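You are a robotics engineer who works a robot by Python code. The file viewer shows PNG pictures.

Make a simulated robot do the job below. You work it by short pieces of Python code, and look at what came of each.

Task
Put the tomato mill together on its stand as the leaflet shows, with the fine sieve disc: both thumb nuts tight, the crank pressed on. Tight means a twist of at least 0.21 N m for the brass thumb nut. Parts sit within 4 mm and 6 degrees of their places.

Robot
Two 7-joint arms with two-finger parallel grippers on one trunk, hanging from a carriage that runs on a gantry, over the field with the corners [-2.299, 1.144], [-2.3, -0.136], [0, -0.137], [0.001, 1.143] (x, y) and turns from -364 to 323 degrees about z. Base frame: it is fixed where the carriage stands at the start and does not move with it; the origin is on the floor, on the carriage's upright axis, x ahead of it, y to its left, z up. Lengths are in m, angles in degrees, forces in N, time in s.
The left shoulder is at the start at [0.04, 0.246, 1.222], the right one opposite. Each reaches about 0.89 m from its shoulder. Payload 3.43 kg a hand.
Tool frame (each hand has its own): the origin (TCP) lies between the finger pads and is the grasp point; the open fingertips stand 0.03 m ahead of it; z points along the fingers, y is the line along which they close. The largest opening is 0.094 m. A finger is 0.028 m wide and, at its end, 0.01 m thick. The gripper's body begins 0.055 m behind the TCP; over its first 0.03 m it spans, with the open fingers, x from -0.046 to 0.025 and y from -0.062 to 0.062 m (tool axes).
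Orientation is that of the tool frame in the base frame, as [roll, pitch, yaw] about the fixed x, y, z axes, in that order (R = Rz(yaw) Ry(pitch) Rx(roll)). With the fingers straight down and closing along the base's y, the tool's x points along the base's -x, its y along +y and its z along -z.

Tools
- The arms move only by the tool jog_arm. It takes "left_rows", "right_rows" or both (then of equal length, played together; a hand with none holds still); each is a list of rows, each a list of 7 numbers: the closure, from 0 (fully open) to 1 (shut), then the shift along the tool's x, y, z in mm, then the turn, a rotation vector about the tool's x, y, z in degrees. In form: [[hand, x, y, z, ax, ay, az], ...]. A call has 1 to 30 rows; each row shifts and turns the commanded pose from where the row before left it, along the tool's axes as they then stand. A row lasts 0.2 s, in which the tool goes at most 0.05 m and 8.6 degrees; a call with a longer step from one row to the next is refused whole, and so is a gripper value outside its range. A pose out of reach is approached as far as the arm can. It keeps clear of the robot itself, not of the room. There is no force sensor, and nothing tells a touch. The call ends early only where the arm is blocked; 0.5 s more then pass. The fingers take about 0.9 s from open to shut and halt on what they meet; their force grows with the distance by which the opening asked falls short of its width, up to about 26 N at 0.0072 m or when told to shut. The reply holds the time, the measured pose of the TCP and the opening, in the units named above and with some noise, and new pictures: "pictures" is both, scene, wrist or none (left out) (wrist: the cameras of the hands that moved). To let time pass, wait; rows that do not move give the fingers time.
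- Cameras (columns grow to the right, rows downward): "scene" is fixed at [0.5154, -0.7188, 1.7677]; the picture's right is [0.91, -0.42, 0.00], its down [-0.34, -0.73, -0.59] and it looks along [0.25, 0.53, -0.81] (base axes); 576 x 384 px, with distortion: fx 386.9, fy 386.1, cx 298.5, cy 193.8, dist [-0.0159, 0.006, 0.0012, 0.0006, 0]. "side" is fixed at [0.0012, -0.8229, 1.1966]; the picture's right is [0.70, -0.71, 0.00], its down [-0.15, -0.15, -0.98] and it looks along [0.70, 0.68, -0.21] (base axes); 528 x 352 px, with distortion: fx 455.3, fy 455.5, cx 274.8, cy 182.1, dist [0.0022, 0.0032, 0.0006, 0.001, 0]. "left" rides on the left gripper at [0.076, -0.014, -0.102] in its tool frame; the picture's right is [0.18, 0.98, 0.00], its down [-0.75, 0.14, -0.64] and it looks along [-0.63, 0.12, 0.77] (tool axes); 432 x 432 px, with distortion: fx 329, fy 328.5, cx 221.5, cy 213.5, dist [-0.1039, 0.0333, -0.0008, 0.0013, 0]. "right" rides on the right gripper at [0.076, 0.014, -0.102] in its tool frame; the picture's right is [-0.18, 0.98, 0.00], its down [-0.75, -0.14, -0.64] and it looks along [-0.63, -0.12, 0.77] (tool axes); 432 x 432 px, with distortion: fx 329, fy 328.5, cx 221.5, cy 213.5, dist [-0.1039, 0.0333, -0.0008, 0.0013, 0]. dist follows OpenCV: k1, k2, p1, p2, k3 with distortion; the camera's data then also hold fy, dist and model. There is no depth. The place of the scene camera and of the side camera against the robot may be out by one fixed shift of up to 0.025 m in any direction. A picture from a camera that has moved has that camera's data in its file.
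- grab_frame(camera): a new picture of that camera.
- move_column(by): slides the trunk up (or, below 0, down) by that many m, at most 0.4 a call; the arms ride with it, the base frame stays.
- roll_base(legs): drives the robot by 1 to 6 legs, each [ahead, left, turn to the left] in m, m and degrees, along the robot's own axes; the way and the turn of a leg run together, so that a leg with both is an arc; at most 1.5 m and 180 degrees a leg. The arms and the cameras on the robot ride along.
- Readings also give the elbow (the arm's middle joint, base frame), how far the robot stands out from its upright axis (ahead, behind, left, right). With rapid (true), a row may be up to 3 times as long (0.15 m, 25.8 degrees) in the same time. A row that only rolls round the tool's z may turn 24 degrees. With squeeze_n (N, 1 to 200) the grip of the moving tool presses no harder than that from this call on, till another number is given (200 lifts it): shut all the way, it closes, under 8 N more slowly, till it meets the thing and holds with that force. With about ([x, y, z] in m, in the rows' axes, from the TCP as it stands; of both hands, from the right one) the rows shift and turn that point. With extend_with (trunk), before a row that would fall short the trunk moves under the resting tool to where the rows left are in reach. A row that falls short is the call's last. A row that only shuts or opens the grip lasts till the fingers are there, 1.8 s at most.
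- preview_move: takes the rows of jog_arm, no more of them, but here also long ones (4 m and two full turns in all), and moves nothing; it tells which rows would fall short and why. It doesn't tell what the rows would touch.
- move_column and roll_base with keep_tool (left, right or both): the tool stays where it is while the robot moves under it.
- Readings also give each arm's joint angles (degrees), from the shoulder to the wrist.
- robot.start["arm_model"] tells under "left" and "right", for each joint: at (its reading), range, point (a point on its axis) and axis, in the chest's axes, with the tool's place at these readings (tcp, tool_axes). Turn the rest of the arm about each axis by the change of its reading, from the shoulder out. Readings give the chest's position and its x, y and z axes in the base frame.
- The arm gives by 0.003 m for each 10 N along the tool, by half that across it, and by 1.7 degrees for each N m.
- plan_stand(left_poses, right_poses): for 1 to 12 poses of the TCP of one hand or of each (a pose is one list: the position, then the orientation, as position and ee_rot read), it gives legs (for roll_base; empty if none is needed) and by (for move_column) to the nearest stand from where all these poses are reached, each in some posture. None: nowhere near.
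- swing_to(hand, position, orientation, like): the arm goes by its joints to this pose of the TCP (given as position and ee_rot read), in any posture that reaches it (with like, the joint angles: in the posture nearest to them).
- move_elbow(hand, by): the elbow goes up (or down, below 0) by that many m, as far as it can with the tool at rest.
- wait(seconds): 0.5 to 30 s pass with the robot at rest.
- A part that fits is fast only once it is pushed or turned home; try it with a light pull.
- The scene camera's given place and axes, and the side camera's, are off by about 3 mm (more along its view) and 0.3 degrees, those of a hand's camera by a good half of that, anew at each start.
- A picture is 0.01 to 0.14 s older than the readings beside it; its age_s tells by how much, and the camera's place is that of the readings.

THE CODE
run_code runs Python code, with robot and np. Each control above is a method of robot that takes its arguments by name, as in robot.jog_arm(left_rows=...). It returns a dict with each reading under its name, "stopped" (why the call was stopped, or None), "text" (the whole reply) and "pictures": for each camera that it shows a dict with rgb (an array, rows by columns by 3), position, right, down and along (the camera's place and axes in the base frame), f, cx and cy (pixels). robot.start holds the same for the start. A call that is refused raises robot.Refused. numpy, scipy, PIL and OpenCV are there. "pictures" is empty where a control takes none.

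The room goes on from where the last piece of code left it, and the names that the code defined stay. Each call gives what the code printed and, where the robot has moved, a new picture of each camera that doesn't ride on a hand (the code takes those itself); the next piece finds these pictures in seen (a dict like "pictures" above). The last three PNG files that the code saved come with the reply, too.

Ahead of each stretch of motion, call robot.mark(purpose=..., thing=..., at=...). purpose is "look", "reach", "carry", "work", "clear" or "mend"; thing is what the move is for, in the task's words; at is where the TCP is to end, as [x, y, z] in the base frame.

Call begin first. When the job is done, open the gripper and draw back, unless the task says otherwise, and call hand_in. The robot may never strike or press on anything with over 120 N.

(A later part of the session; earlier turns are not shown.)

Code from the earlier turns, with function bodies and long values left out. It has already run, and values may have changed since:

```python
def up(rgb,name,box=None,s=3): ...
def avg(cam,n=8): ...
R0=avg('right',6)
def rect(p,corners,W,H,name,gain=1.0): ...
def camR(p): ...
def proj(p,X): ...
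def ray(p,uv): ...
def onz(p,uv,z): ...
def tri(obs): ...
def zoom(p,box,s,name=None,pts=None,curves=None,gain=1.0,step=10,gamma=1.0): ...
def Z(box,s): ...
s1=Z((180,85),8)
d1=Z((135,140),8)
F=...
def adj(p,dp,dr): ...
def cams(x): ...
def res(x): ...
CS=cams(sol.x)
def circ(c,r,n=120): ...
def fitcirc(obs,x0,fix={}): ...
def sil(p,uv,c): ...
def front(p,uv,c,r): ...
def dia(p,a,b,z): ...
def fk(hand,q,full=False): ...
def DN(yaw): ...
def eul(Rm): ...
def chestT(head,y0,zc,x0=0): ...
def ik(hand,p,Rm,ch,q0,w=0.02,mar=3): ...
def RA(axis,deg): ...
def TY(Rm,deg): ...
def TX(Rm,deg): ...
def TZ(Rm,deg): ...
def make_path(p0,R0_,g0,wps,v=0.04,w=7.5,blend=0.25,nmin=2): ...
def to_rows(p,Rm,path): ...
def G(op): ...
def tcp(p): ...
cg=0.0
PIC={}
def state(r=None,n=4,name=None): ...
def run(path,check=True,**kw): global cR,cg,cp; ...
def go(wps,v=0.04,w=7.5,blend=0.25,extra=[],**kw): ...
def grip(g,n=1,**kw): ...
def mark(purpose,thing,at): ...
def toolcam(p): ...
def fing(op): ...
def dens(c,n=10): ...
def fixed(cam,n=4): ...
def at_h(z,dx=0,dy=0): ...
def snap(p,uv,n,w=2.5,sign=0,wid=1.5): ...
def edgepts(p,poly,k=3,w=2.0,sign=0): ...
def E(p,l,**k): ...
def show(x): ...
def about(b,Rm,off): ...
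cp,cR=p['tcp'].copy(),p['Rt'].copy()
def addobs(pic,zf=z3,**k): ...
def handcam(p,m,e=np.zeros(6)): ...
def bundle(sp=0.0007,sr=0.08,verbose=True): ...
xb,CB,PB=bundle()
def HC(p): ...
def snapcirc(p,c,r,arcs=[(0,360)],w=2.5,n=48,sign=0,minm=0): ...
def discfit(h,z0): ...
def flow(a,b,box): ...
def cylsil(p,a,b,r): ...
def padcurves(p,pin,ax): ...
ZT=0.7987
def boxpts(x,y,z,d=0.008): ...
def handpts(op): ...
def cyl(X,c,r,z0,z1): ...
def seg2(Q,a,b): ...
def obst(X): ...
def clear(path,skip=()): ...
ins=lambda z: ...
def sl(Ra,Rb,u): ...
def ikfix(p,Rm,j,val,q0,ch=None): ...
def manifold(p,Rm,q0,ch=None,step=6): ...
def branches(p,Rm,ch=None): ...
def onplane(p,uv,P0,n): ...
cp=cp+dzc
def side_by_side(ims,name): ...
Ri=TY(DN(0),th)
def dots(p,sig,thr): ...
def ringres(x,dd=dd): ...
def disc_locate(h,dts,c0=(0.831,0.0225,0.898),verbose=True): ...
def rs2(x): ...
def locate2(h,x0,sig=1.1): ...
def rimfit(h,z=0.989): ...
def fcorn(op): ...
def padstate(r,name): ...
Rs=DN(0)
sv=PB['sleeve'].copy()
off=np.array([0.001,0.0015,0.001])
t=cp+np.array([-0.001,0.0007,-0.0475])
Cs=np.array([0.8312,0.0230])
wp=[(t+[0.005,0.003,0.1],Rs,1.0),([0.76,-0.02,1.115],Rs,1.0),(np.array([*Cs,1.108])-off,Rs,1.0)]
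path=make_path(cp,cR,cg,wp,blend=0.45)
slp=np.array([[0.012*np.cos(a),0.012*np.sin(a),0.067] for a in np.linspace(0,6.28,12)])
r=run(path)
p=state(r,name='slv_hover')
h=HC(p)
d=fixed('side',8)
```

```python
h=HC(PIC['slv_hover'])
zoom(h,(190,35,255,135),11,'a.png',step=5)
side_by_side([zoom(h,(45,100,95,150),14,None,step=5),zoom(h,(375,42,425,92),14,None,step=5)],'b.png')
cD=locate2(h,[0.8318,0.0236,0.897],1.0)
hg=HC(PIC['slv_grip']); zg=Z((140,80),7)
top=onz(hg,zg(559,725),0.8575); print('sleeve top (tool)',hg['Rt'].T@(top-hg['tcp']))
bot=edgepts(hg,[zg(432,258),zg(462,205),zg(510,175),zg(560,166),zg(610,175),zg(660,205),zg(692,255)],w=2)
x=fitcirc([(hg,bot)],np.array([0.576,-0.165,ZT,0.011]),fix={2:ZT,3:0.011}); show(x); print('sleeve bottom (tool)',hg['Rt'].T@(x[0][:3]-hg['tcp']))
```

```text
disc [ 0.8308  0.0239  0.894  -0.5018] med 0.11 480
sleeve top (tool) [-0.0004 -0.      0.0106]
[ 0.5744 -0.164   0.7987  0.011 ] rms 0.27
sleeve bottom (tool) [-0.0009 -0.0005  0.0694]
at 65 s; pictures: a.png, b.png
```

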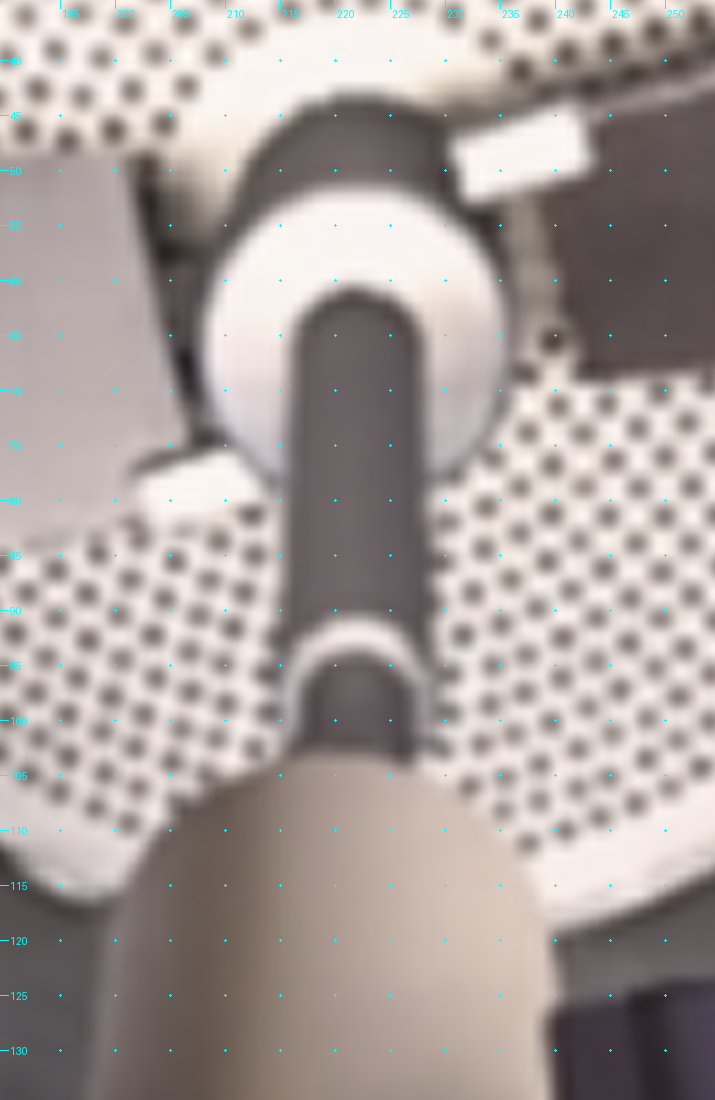

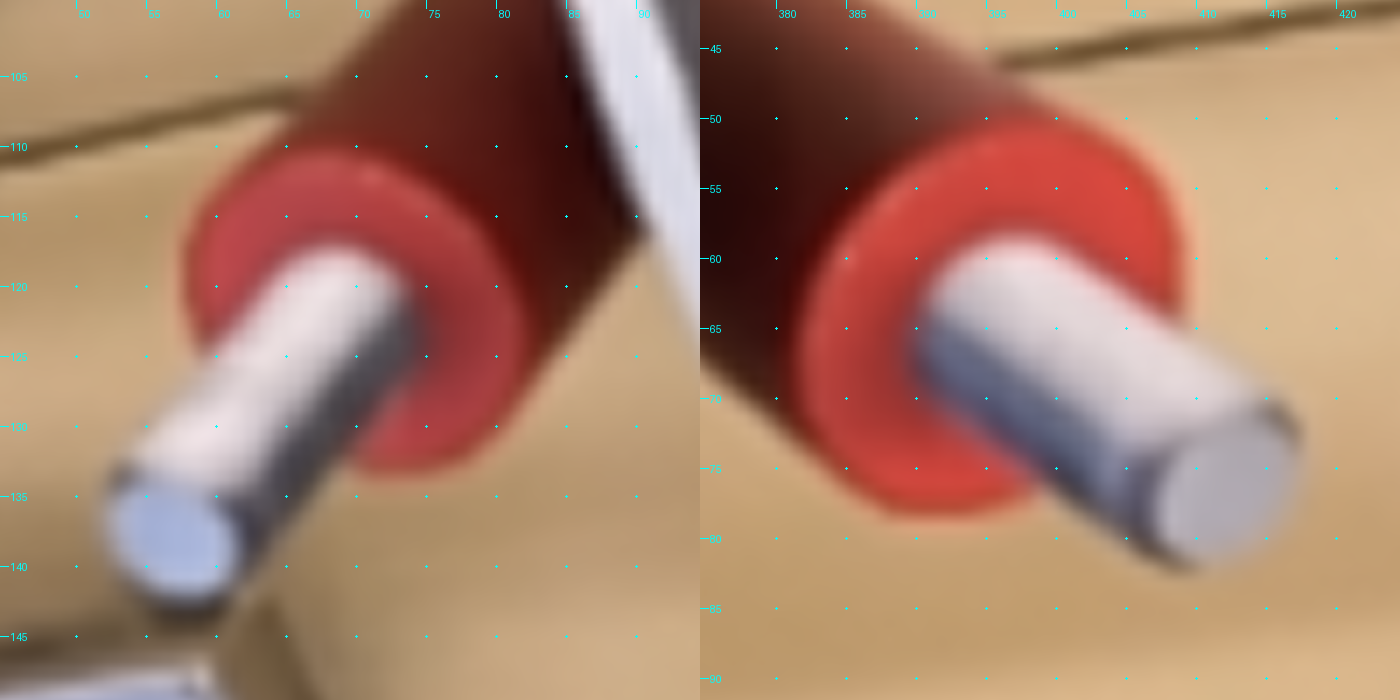

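```python
addobs('slv_hover',nutB=(1113,403),bhN=(918,616),knob=(994,570))
idz=lambda a,b:np.array([a,b],float)
addobs('slv_hover',idz,studF=(57.0,138.1),studN=(412.1,76.5),postF=(69.8,121.9),postN=(395.3,64.3),shoulder=(221.9,97.7),hubtop=(221.9,65.6))
addobs('hop_done',Z((0,0),5),postF=(265,1116),studF=(203,1216))
addobs('pad_free',Z((130,70),6),shoulder=(461,352),hubtop=(594,621))
addobs('pad_hi',wood=(432,315))
F['postN']['D']=d1(1297,199); F['postF']['D']=d1(817,118); F['postN']['S']=s1(983,515); F['postF']['S']=s1(727,108)
xb,CB,PB=bundle()
```

```text
cost 41.7 shift [ 0.0099  0.0001 -0.0094] mount mm [-0.4197  0.7386  2.4819] deg [-0.3233  0.0553 -0.0473] finger [ 0.8574 -0.2395 -0.3066]
  R [-0.1 -0.  -0. ] [ 0.02  0.02 -0.03]
  disc_pre [-0.1 -0.9 -0.3] [-0.01  0.    0.  ]
  hop_done [0.1 0.3 0.3] [ 0.   -0.07  0.03]
  hop_hover [ 0.3 -0.  -0.1] [-0.   -0.01  0.  ]
  hop_lift [-0.3  0.8  0.2] [0.04 0.01 0.05]
  hop_pre [-0.5  0.1 -0.2] [-0.    0.01  0.02]
  hop_set [0.  0.1 0.1] [ 0. -0. -0.]
  hop_turn [-0.1  0.3  0.2] [ 0.02  0.01 -0.01]
  pad_free [ 0.  -0.4 -0. ] [ 0.  0. -0.]
  pad_hi [ 0.6 -0.5  0.1] [-0.01 -0.01  0.03]
  slv_hover [-0.3 -0.4 -0.7] [-0.08  0.06 -0.05]
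  slv_pre [ 0.2  0.3 -0.1] [ 0. -0.  0.]
  turn2 [0.1 0.5 0.6] [ 0.04 -0.06  0.02]
bhF [0.5612 0.1621 0.8071] max res 0.2 4
bhM [0.5643 0.0497 0.8071] max res 0.2 4
bhN [ 0.568  -0.0621  0.8071] max res 0.3 8
nutA [0.6815 0.0868 0.8133] max res 0.3 8
nutB [ 0.6795 -0.1502  0.813 ] max res 0.3 5
crank [ 0.6639 -0.0386  0.8168] max res 0.2 4
knob [ 0.6186 -0.0919  0.8445] max res 0.9 7
sleeve [ 0.5761 -0.1649  0.857 ] max res 0.4 7
pFF [0.7371 0.1513 0.8049] max res 0.2 3
pNF [ 0.7389 -0.1055  0.8006] max res 0.2 2
studF [0.8307 0.1346 1.0143] max res 0.6 5
studN [ 0.8309 -0.0901  1.0155] max res 0.3 3
x1 [0.6523 0.2033 0.799 ] max res 0.7 6
x2 [0.7857 0.2032 0.7987] max res 0.5 4
wood [ 0.6264 -0.5172  0.831 ] max res 0.4 4
coarse [ 0.8609 -0.4087  0.8219] max res 0.1 3
pin [ 0.7174 -0.4924  0.8158] max res 0.4 3
tip [ 0.7559 -0.3819  0.801 ] max res 0.1 2
e1 [ 0.6529 -0.596   0.7988] max res 0.1 2
e2 [ 0.7852 -0.597   0.7988] max res 0.5 2
fine [ 0.8734 -0.2342  0.8244] max res 0.3 3
screwN [ 0.8305 -0.12    0.8062] max res 0.1 2
screwF [0.8319 0.1644 0.8053] max res 0.0 2
postF [0.8315 0.134  0.991 ] max res 1.8 4
postN [ 0.831  -0.0903  0.9911] max res 0.2 3
shoulder [0.8319 0.0231 1.0031] max res 0.2 2
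hubtop [0.8318 0.0231 0.9311] max res 0.1 2
at 65 s; pictures: none, as the robot has not moved
```

```python
MNT=xb[21:27].copy(); CS['S'],CS['D']=CB['S'],CB['D']; S,D=CS['S'],CS['D']; TC=handcam(dict(R0,tcp=np.zeros(3),Rt=np.eye(3)),MNT)
hg=HC(PIC['slv_grip']); top=onz(hg,zg(559,725),0.857); slt=hg['Rt'].T@(top-hg['tcp'])
x=fitcirc([(hg,bot)],np.array([0.576,-0.165,ZT,0.011]),fix={2:ZT,3:0.011}); slb=hg['Rt'].T@(x[0][:3]-hg['tcp']); print(slt,slb)
h=CB['slv_hover']; sb=h['tcp']+h['Rt']@slb; print('sleeve bottom',sb,'offset mm',(sb-PB['shoulder'])*1000)
dxy=PB['shoulder'][:2]-sb[:2]
t=cp+np.array([dxy[0],dxy[1],-0.0165])
mark('carry','spacer sleeve',[*PB['shoulder'][:2],1.0005])
r=go([(t,Rs,1.0)],v=0.01)
def slvstate(r,name):
    p=state(r,name=name); h=HC(p)
    cD=locate2(h,[0.8312,0.0236,0.8945],1.0); sb=h['tcp']+h['Rt']@slb
    print('sleeve bottom - disc',(sb-cD)*1000)
    return h
h=HC(PIC['slv_hover']); cD=locate2(h,[0.8312,0.0236,0.8945],1.0); print('before: sleeve bottom - disc',(h['tcp']+h['Rt']@slb-cD)*1000, 'shoulder-disc',(PB['shoulder']-CB['slv_hover']['tcp']+h['tcp']-cD)*1000)
h=slvstate(r,'slv_h2')
zoom(h,(170,35,280,165),9,'a.png',step=10)
d=fixed('side',8); zoom(d,(245,125,285,170),20,'b.png',gain=1.3,step=5)
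```

```text
[-0.0005 -0.0001  0.0111] [-0.001  -0.0004  0.0694]
sleeve bottom [0.8314 0.0244 1.0393] offset mm [-0.4632  1.2692 36.2327]
disc [ 0.8302  0.0238  0.8933 -0.4838] med 0.12 480
before: sleeve bottom - disc [  1.5415   1.028  146.7474] shoulder-disc [  1.9277  -0.3322 110.5148]
tcp [0.8319 0.0205 1.0918] err mm [1.2 0.2 1.3] rot err [ 0.14 -0.01  0.14] | t 66.3 read [0.8319, 0.023, 1.092] open 0.0206 q [-24.4, 126.6, -19.7, 60.5, -62.5, 51.8, -31.8] stopped None chest [-0.0011, -0.0793, 1.2223]
disc [ 0.8289  0.0227  0.8936 -0.449 ] med 0.1 486
sleeve bottom - disc [  1.9618  -1.66   128.7495]
at 66 s; pictures: scene, side, a.png, b.png
```

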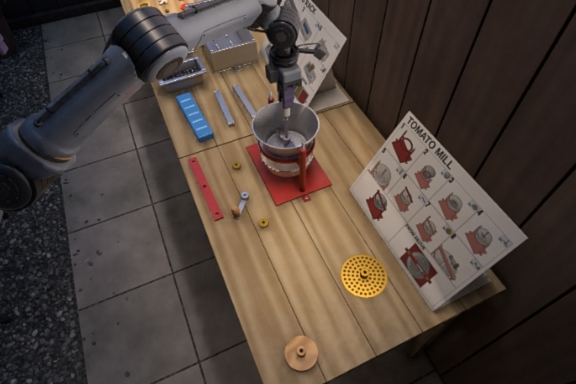

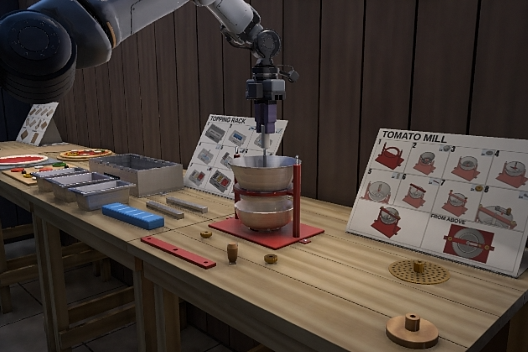

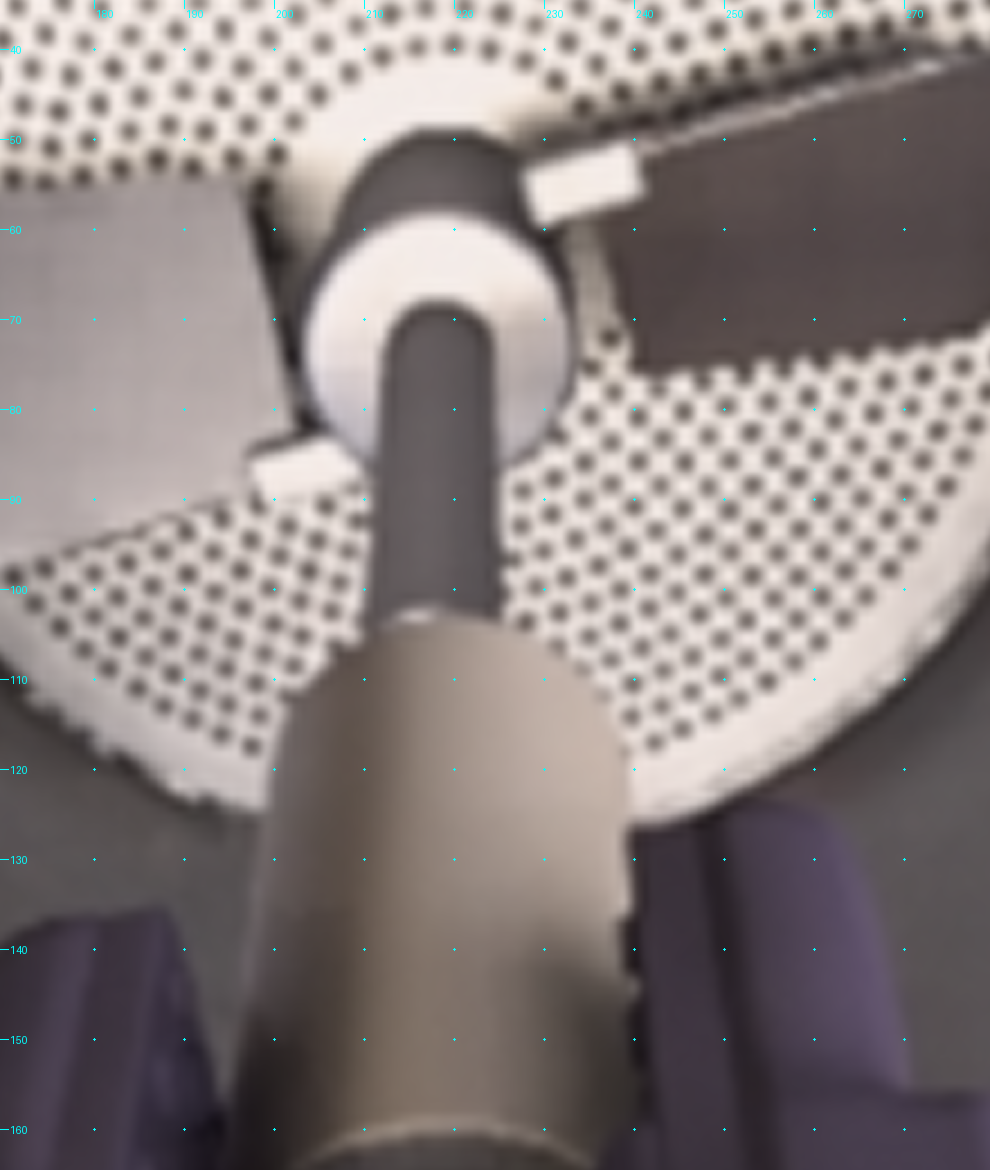

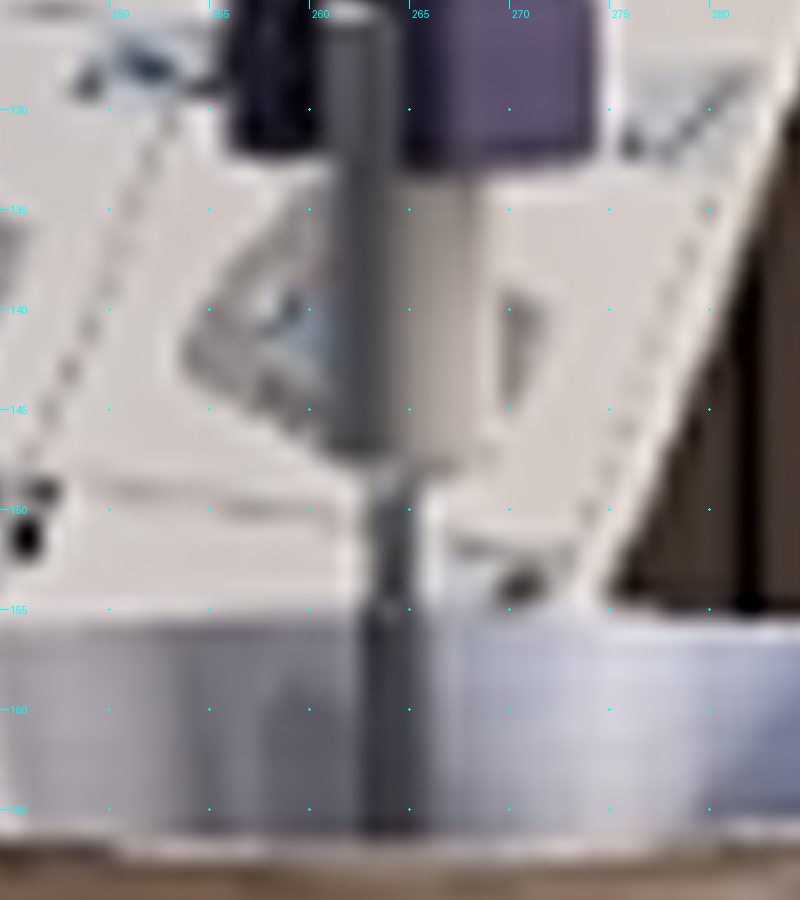

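```python
t=cp+np.array([-0.0005,0.0014,-0.013])
r=run([(cp+[-0.0004,0.0012,-0.002],Rs,1.0),(cp+[-0.0005,0.0014,-0.008],Rs,1.0),(t,Rs,1.0)])
h=slvstate(r,'slv_h3')
a=zoom(h,(170,45,280,205),6,None,step=10)
d=fixed('side',8); b=zoom(d,(245,125,285,170),20,None,gain=1.3,step=5)
side_by_side([a,b],'a.png')
```

```text
tcp [0.8309 0.0226 1.0795] err mm [0.7 1.  2. ] rot err [ 0.15 -0.05  0.05] | t 67.3 read [0.8316, 0.0234, 1.0781] open 0.0206 q [-24.6, 125.5, -18.9, 61.2, -61.8, 50.2, -30.9] stopped None chest [-0.0011, -0.0793, 1.2223]
disc [ 0.8282  0.0235  0.8938 -0.5029] med 0.1 479
sleeve bottom - disc [  1.6767  -0.2839 116.2818]
at 67 s; pictures: scene, side, a.png
```

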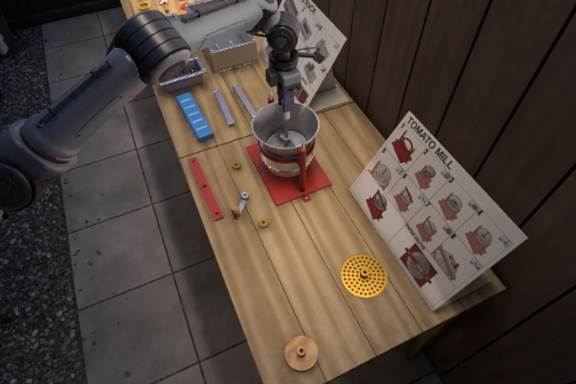

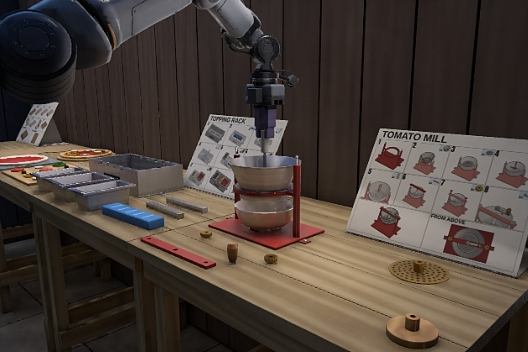

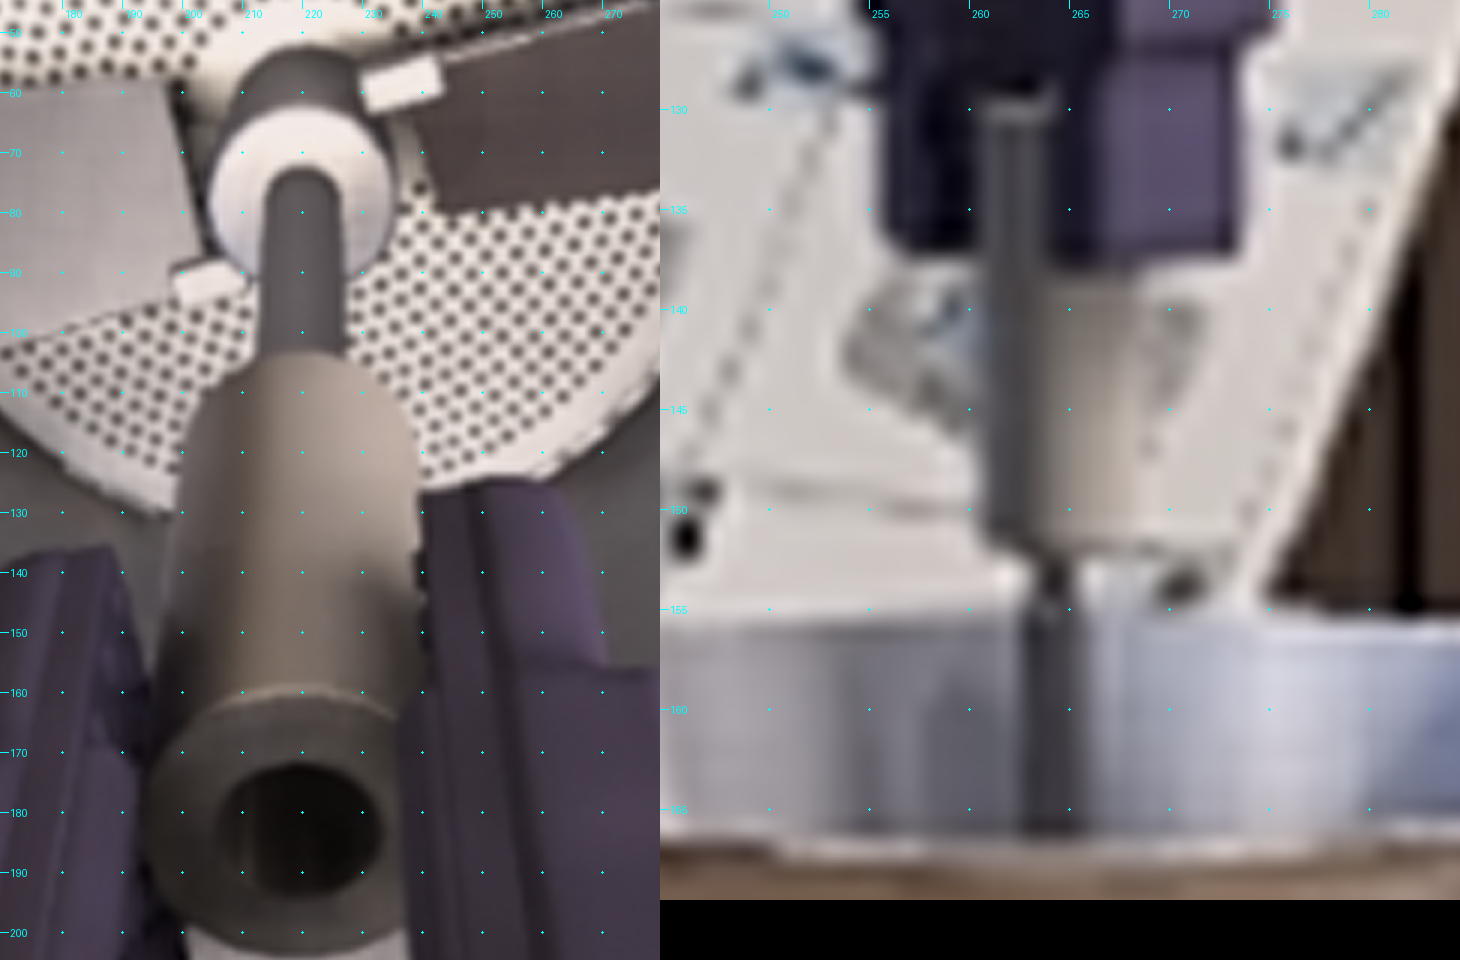

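```python
z0=PIC['slv_h3']['tcp'][2]
r=go([(cp+[0,0,-0.012],Rs,1.0)],v=0.006)
h=slvstate(r,'slv_h4')
if z0-PIC['slv_h4']['tcp'][2]>0.010:
    r=go([(cp+[0,0,-0.064],Rs,1.0)],v=0.016)
    h=slvstate(r,'slv_set')
zoom(h,(100,30,340,260),5,'a.png',step=10)
```

```text
tcp [0.8303 0.0221 1.0692] err mm [0.2 0.5 3.7] rot err [ 0.08 -0.07  0.01] | t 68.5 read [0.83, 0.0226, 1.0675] open 0.0206 q [-24.3, 124.4, -18.6, 62.2, -61.2, 48.5, -30.1] stopped None chest [-0.0011, -0.0794, 1.2223]
disc [ 0.8288  0.0233  0.8949 -0.5814] med 0.1 467
sleeve bottom - disc [  0.6405  -0.6553 104.8644]
tcp [0.829  0.0233 1.003 ] err mm [-1.1  1.7  1.5] rot err [0.11 0.01 0.2 ] | t 70.4 read [0.8281, 0.0249, 1.0012] open 0.0206 q [-28.5, 119.0, -15.1, 64.1, -56.3, 42.2, -26.3] stopped None chest [-0.0011, -0.0794, 1.2223]
disc [0.8314 0.0209 0.8982 0.0125] med 0.66 400
sleeve bottom - disc [-3.4488  2.9852 35.4441]
at 70 s; pictures: scene, side, a.png
```

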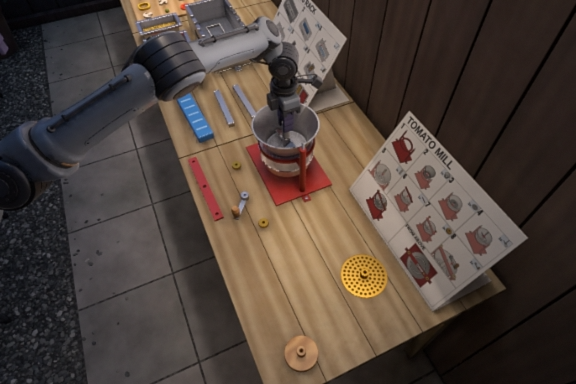

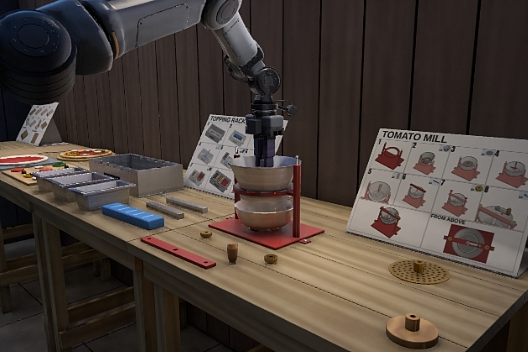

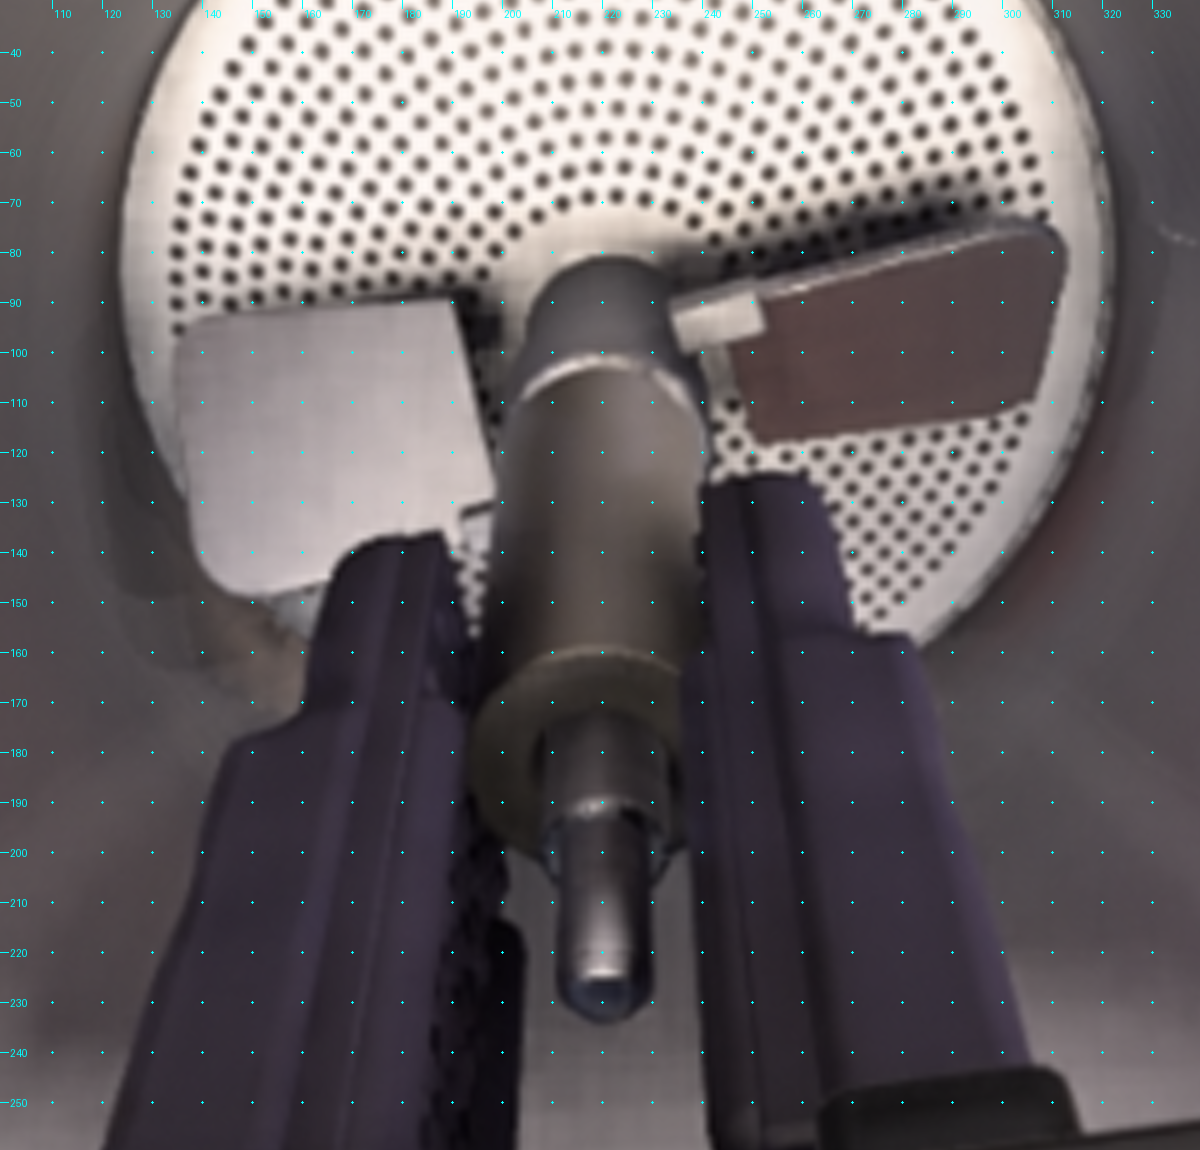

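```python
t=cp+[0.0008,-0.0003,-0.0015]
mark('carry','spacer sleeve',t)
r=run([(t,Rs,1.0)])
mark('clear','spacer sleeve',t+[0,0,0.07])
r=grip(G(0.04))
p=state(r,name='slv_free'); h=HC(p)
zoom(h,(100,30,340,260),4,'b.png',step=10)
bm=PB['bhM'].copy(); azb=np.degrees(np.arctan2(*(PB['bhF']-PB['bhN'])[[1,0]])); Rb=DN(azb); print(azb)
wp=[(t+[0,0,0.075],Rs,G(0.045)),([0.66,0.045,1.06],DN(55),G(0.05)),(np.array([bm[0],bm[1],0.885])-off,Rb,G(0.05))]
path=make_path(cp,cR,cg,wp,blend=0.45); clear(path); print(len(path), np.array([x[0] for x in path[:6]]))
mark('reach','bridge bar',[bm[0],bm[1],0.83])
r=run(path)
p=state(r,name='br_pre'); h=HC(p)
zoom(h,(0,0,432,300),3,'a.png',step=20,pts=proj(h,[PB[n] for n in ['bhM','bhN','knob','crank','nutB']]))
```

```text
tcp [0.8321 0.0222 1.0014] err mm [1.1 0.8 1.4] rot err [0.09 0.02 0.08] | t 71.6 read [0.8305, 0.0223, 0.9999] open 0.0404 q [-28.7, 118.8, -15.2, 63.8, -56.1, 42.4, -26.5] stopped None chest [-0.0011, -0.0793, 1.2223]
91.73401238860531
{}
17 [[0.8308 0.0214 1.0092]
 [0.8296 0.0215 1.0355]
 [0.8228 0.0225 1.0612]
 [0.8071 0.0246 1.0708]
 [0.7861 0.0275 1.0709]
 [0.7641 0.0306 1.0691]]
tcp [0.5655 0.0495 0.8875] err mm [2.2 1.3 3.5] rot err [-0.05 -0.17  0.12] | t 75.8 read [0.565, 0.0484, 0.8874] open 0.0493 q [-10.8, 117.0, -26.9, 122.2, -44.3, 4.3, -79.4] stopped None chest [-0.0011, -0.0793, 1.2223]
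at 76 s; pictures: scene, side, b.png, a.png
```

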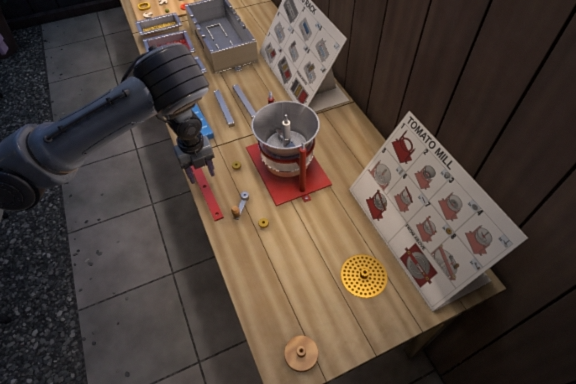

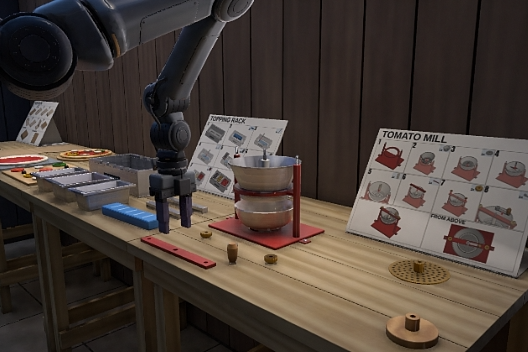

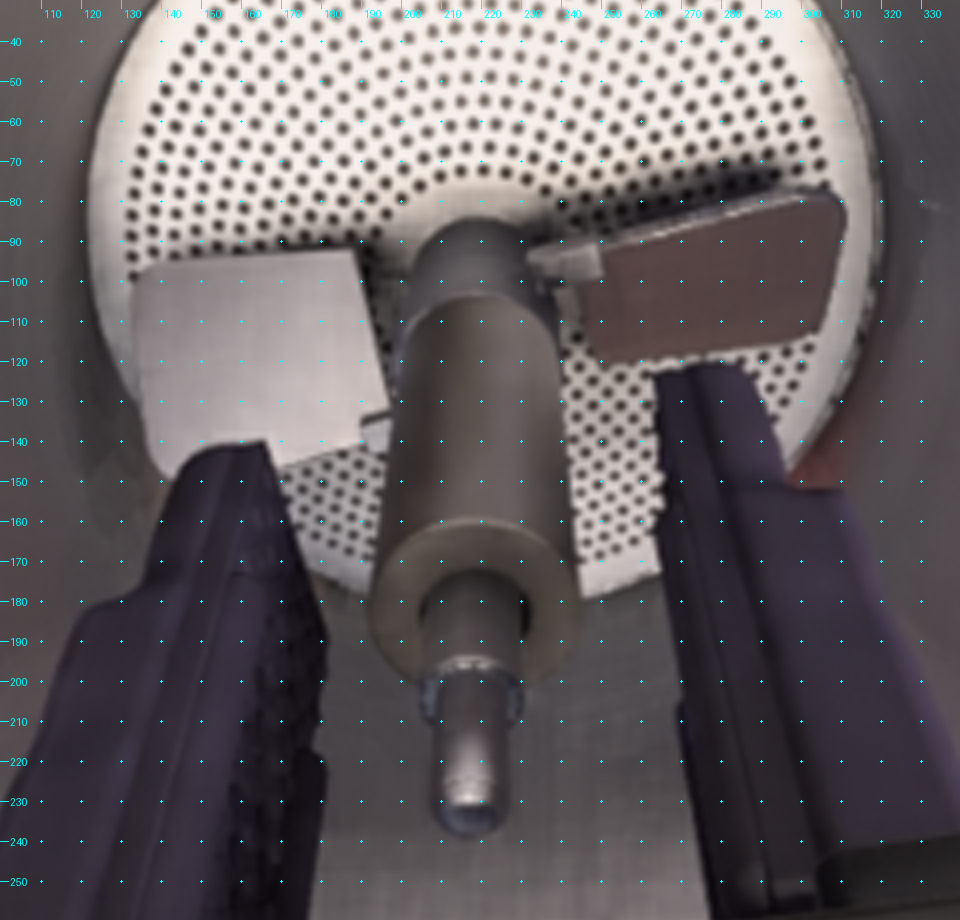

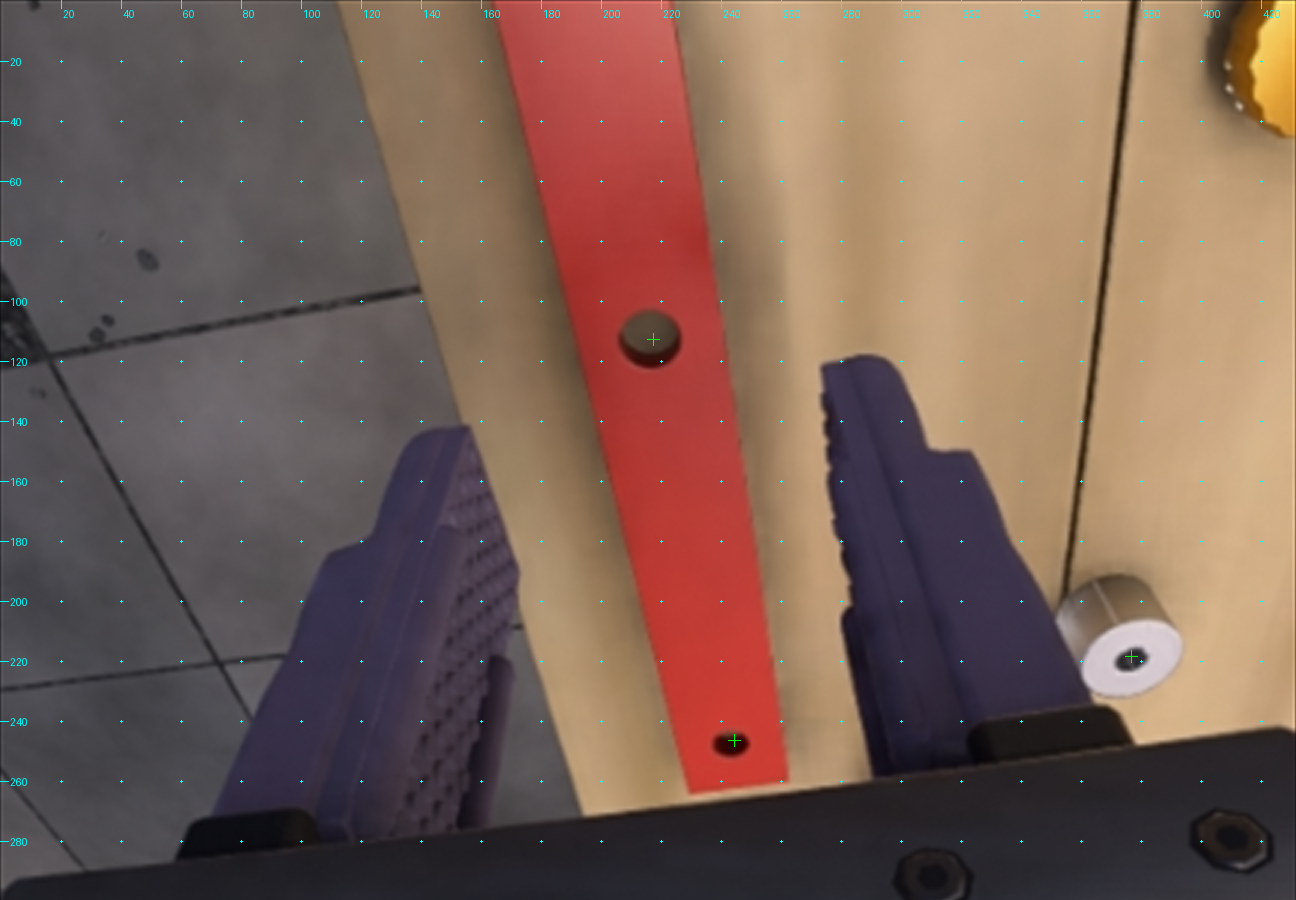

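```python
addobs('br_pre',bhM=(650,338),bhN=(731,743),crank=(1131,658))
t=cp+np.array([-0.0016,0.0005,-0.0578])
mark('reach','bridge bar',t)
r=go([(t,Rb,G(0.042))],v=0.022)
p=state(r,name='br_at'); h=HC(p)
zoom(h,(0,0,432,300),3,'a.png',step=20,pts=proj(h,[PB[n] for n in ['bhM']]))
```

```text
tcp [0.5641 0.0494 0.8304] err mm [2.4 0.7 4.2] rot err [-0.1  -0.    0.08] | t 77.1 read [0.5639, 0.0484, 0.8306] open 0.0426 q [-22.8, 108.4, -19.0, 117.1, -44.7, -2.1, -82.5] stopped None chest [-0.0003, -0.0808, 1.2226]
at 77 s; pictures: scene, side, a.png
```

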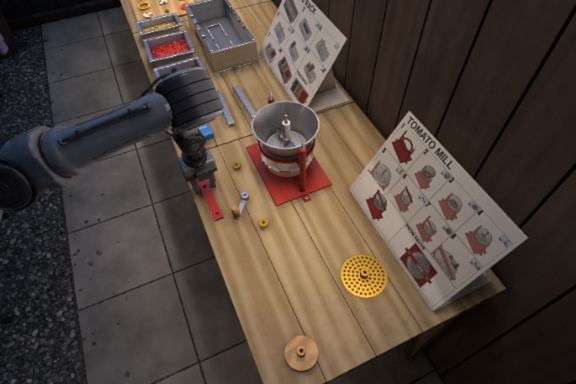

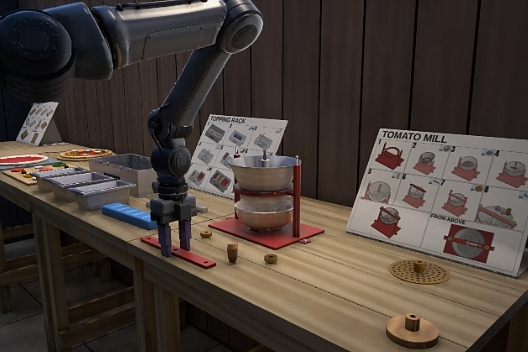

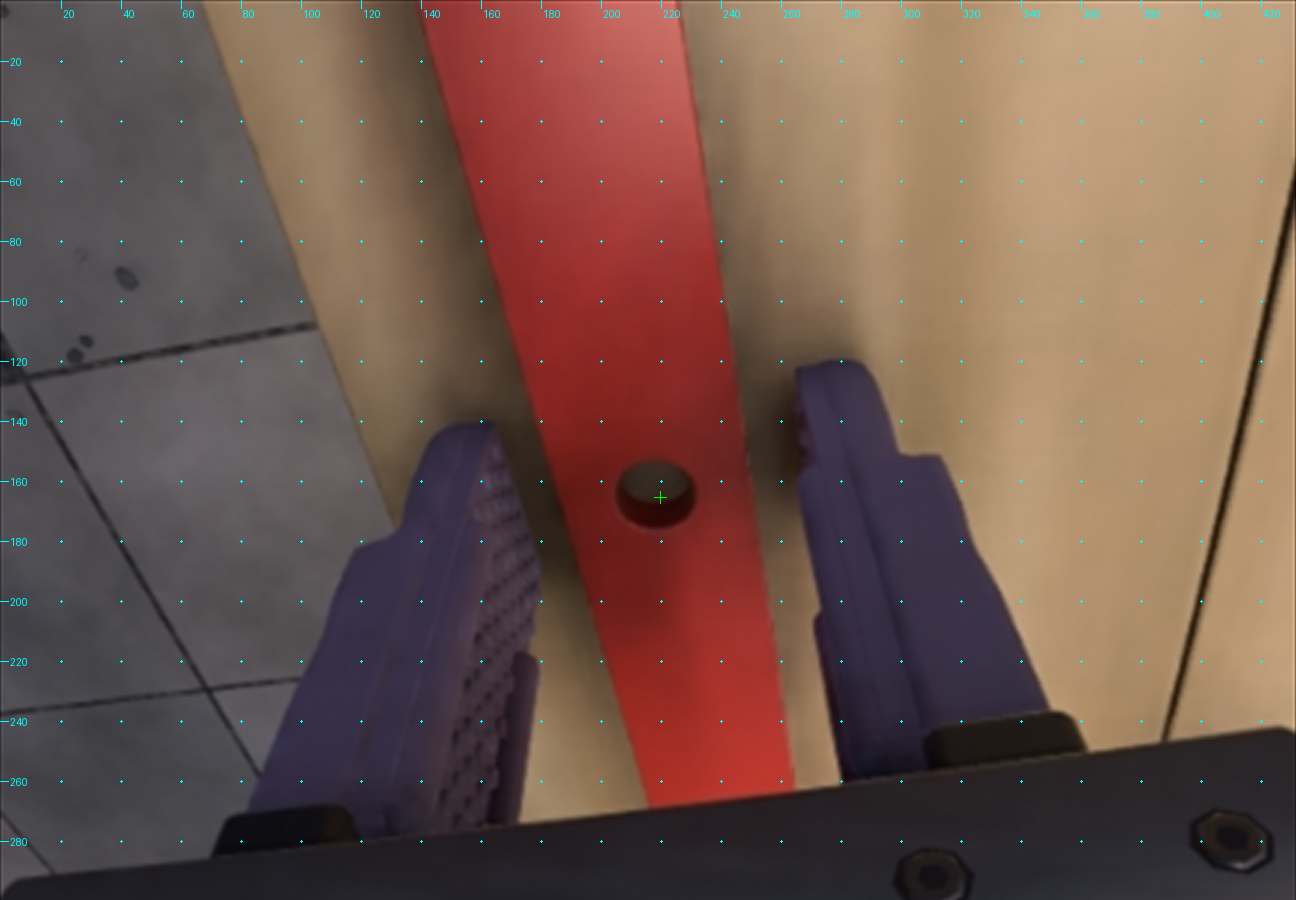

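```python
r=grip(1.0)
p=state(r,name='br_grip')
Cm=(PB['studF'][:2]+PB['studN'][:2])/2; azs=np.degrees(np.arctan2(*(PB['studF']-PB['studN'])[[1,0]])); print(Cm,azs)
Rb2=DN(azs-0.08); off=np.array([0.0012,0.0012,0.002])
wp=[(cp+[0.005,0,0.10],Rb,1.0),([0.72,0.03,1.075],Rb2,1.0),(np.array([*Cm,1.078])-off,Rb2,1.0),(np.array([*Cm,1.06])-off,Rb2,1.0)]
path=make_path(cp,cR,cg,wp,blend=0.45,v=0.035); clear(path)
brp=boxpts((-.131,.131),(-.014,.014),(0.0235,0.0315))
print({k:round(min(obst(p_+brp@R_.T)[k].min() for p_,R_,_ in path),3) for k in ['hopper','postN','postF']}, len(path))
mark('carry','bridge bar',[*Cm,1.0225])
r=run(path)
p=state(r,name='br_hover'); h=HC(p)
zoom(h,(0,0,432,300),3,'a.png',step=20)
d=fixed('side',8); s=fixed('scene',8)
zoom(d,(215,125,320,175),14,'b.png',gain=1.3,step=5)
zoom(s,(250,75,325,165),13,'c.png',gain=1.3,step=5)
```

```text
tcp [0.5637 0.05   0.8304] err mm [2.  1.3 4.2] rot err [-0.02  0.04  0.09] | t 78.3 read [0.5645, 0.0502, 0.8284] open 0.0279 q [-22.7, 108.4, -19.1, 117.1, -44.6, -2.1, -82.4] stopped None chest [-0.0003, -0.0806, 1.2224]
[0.8308 0.0222] 90.05554276798283
{('fing', 'table'): (0.006, 0)}
{'hopper': np.float64(0.037), 'postN': np.float64(0.01), 'postF': np.float64(0.01)} 15
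tcp [0.8302 0.0243 1.0597] err mm [0.5 3.2 1.7] rot err [ 0.08 -0.07  0.35] | t 81.8 read [0.83, 0.0251, 1.0601] open 0.0279 q [-24.9, 129.9, -29.6, 68.1, -41.9, 53.6, -106.2] stopped None chest [-0.0014, -0.08, 1.2221]
at 82 s; pictures: scene, side, a.png, b.png, c.png
```

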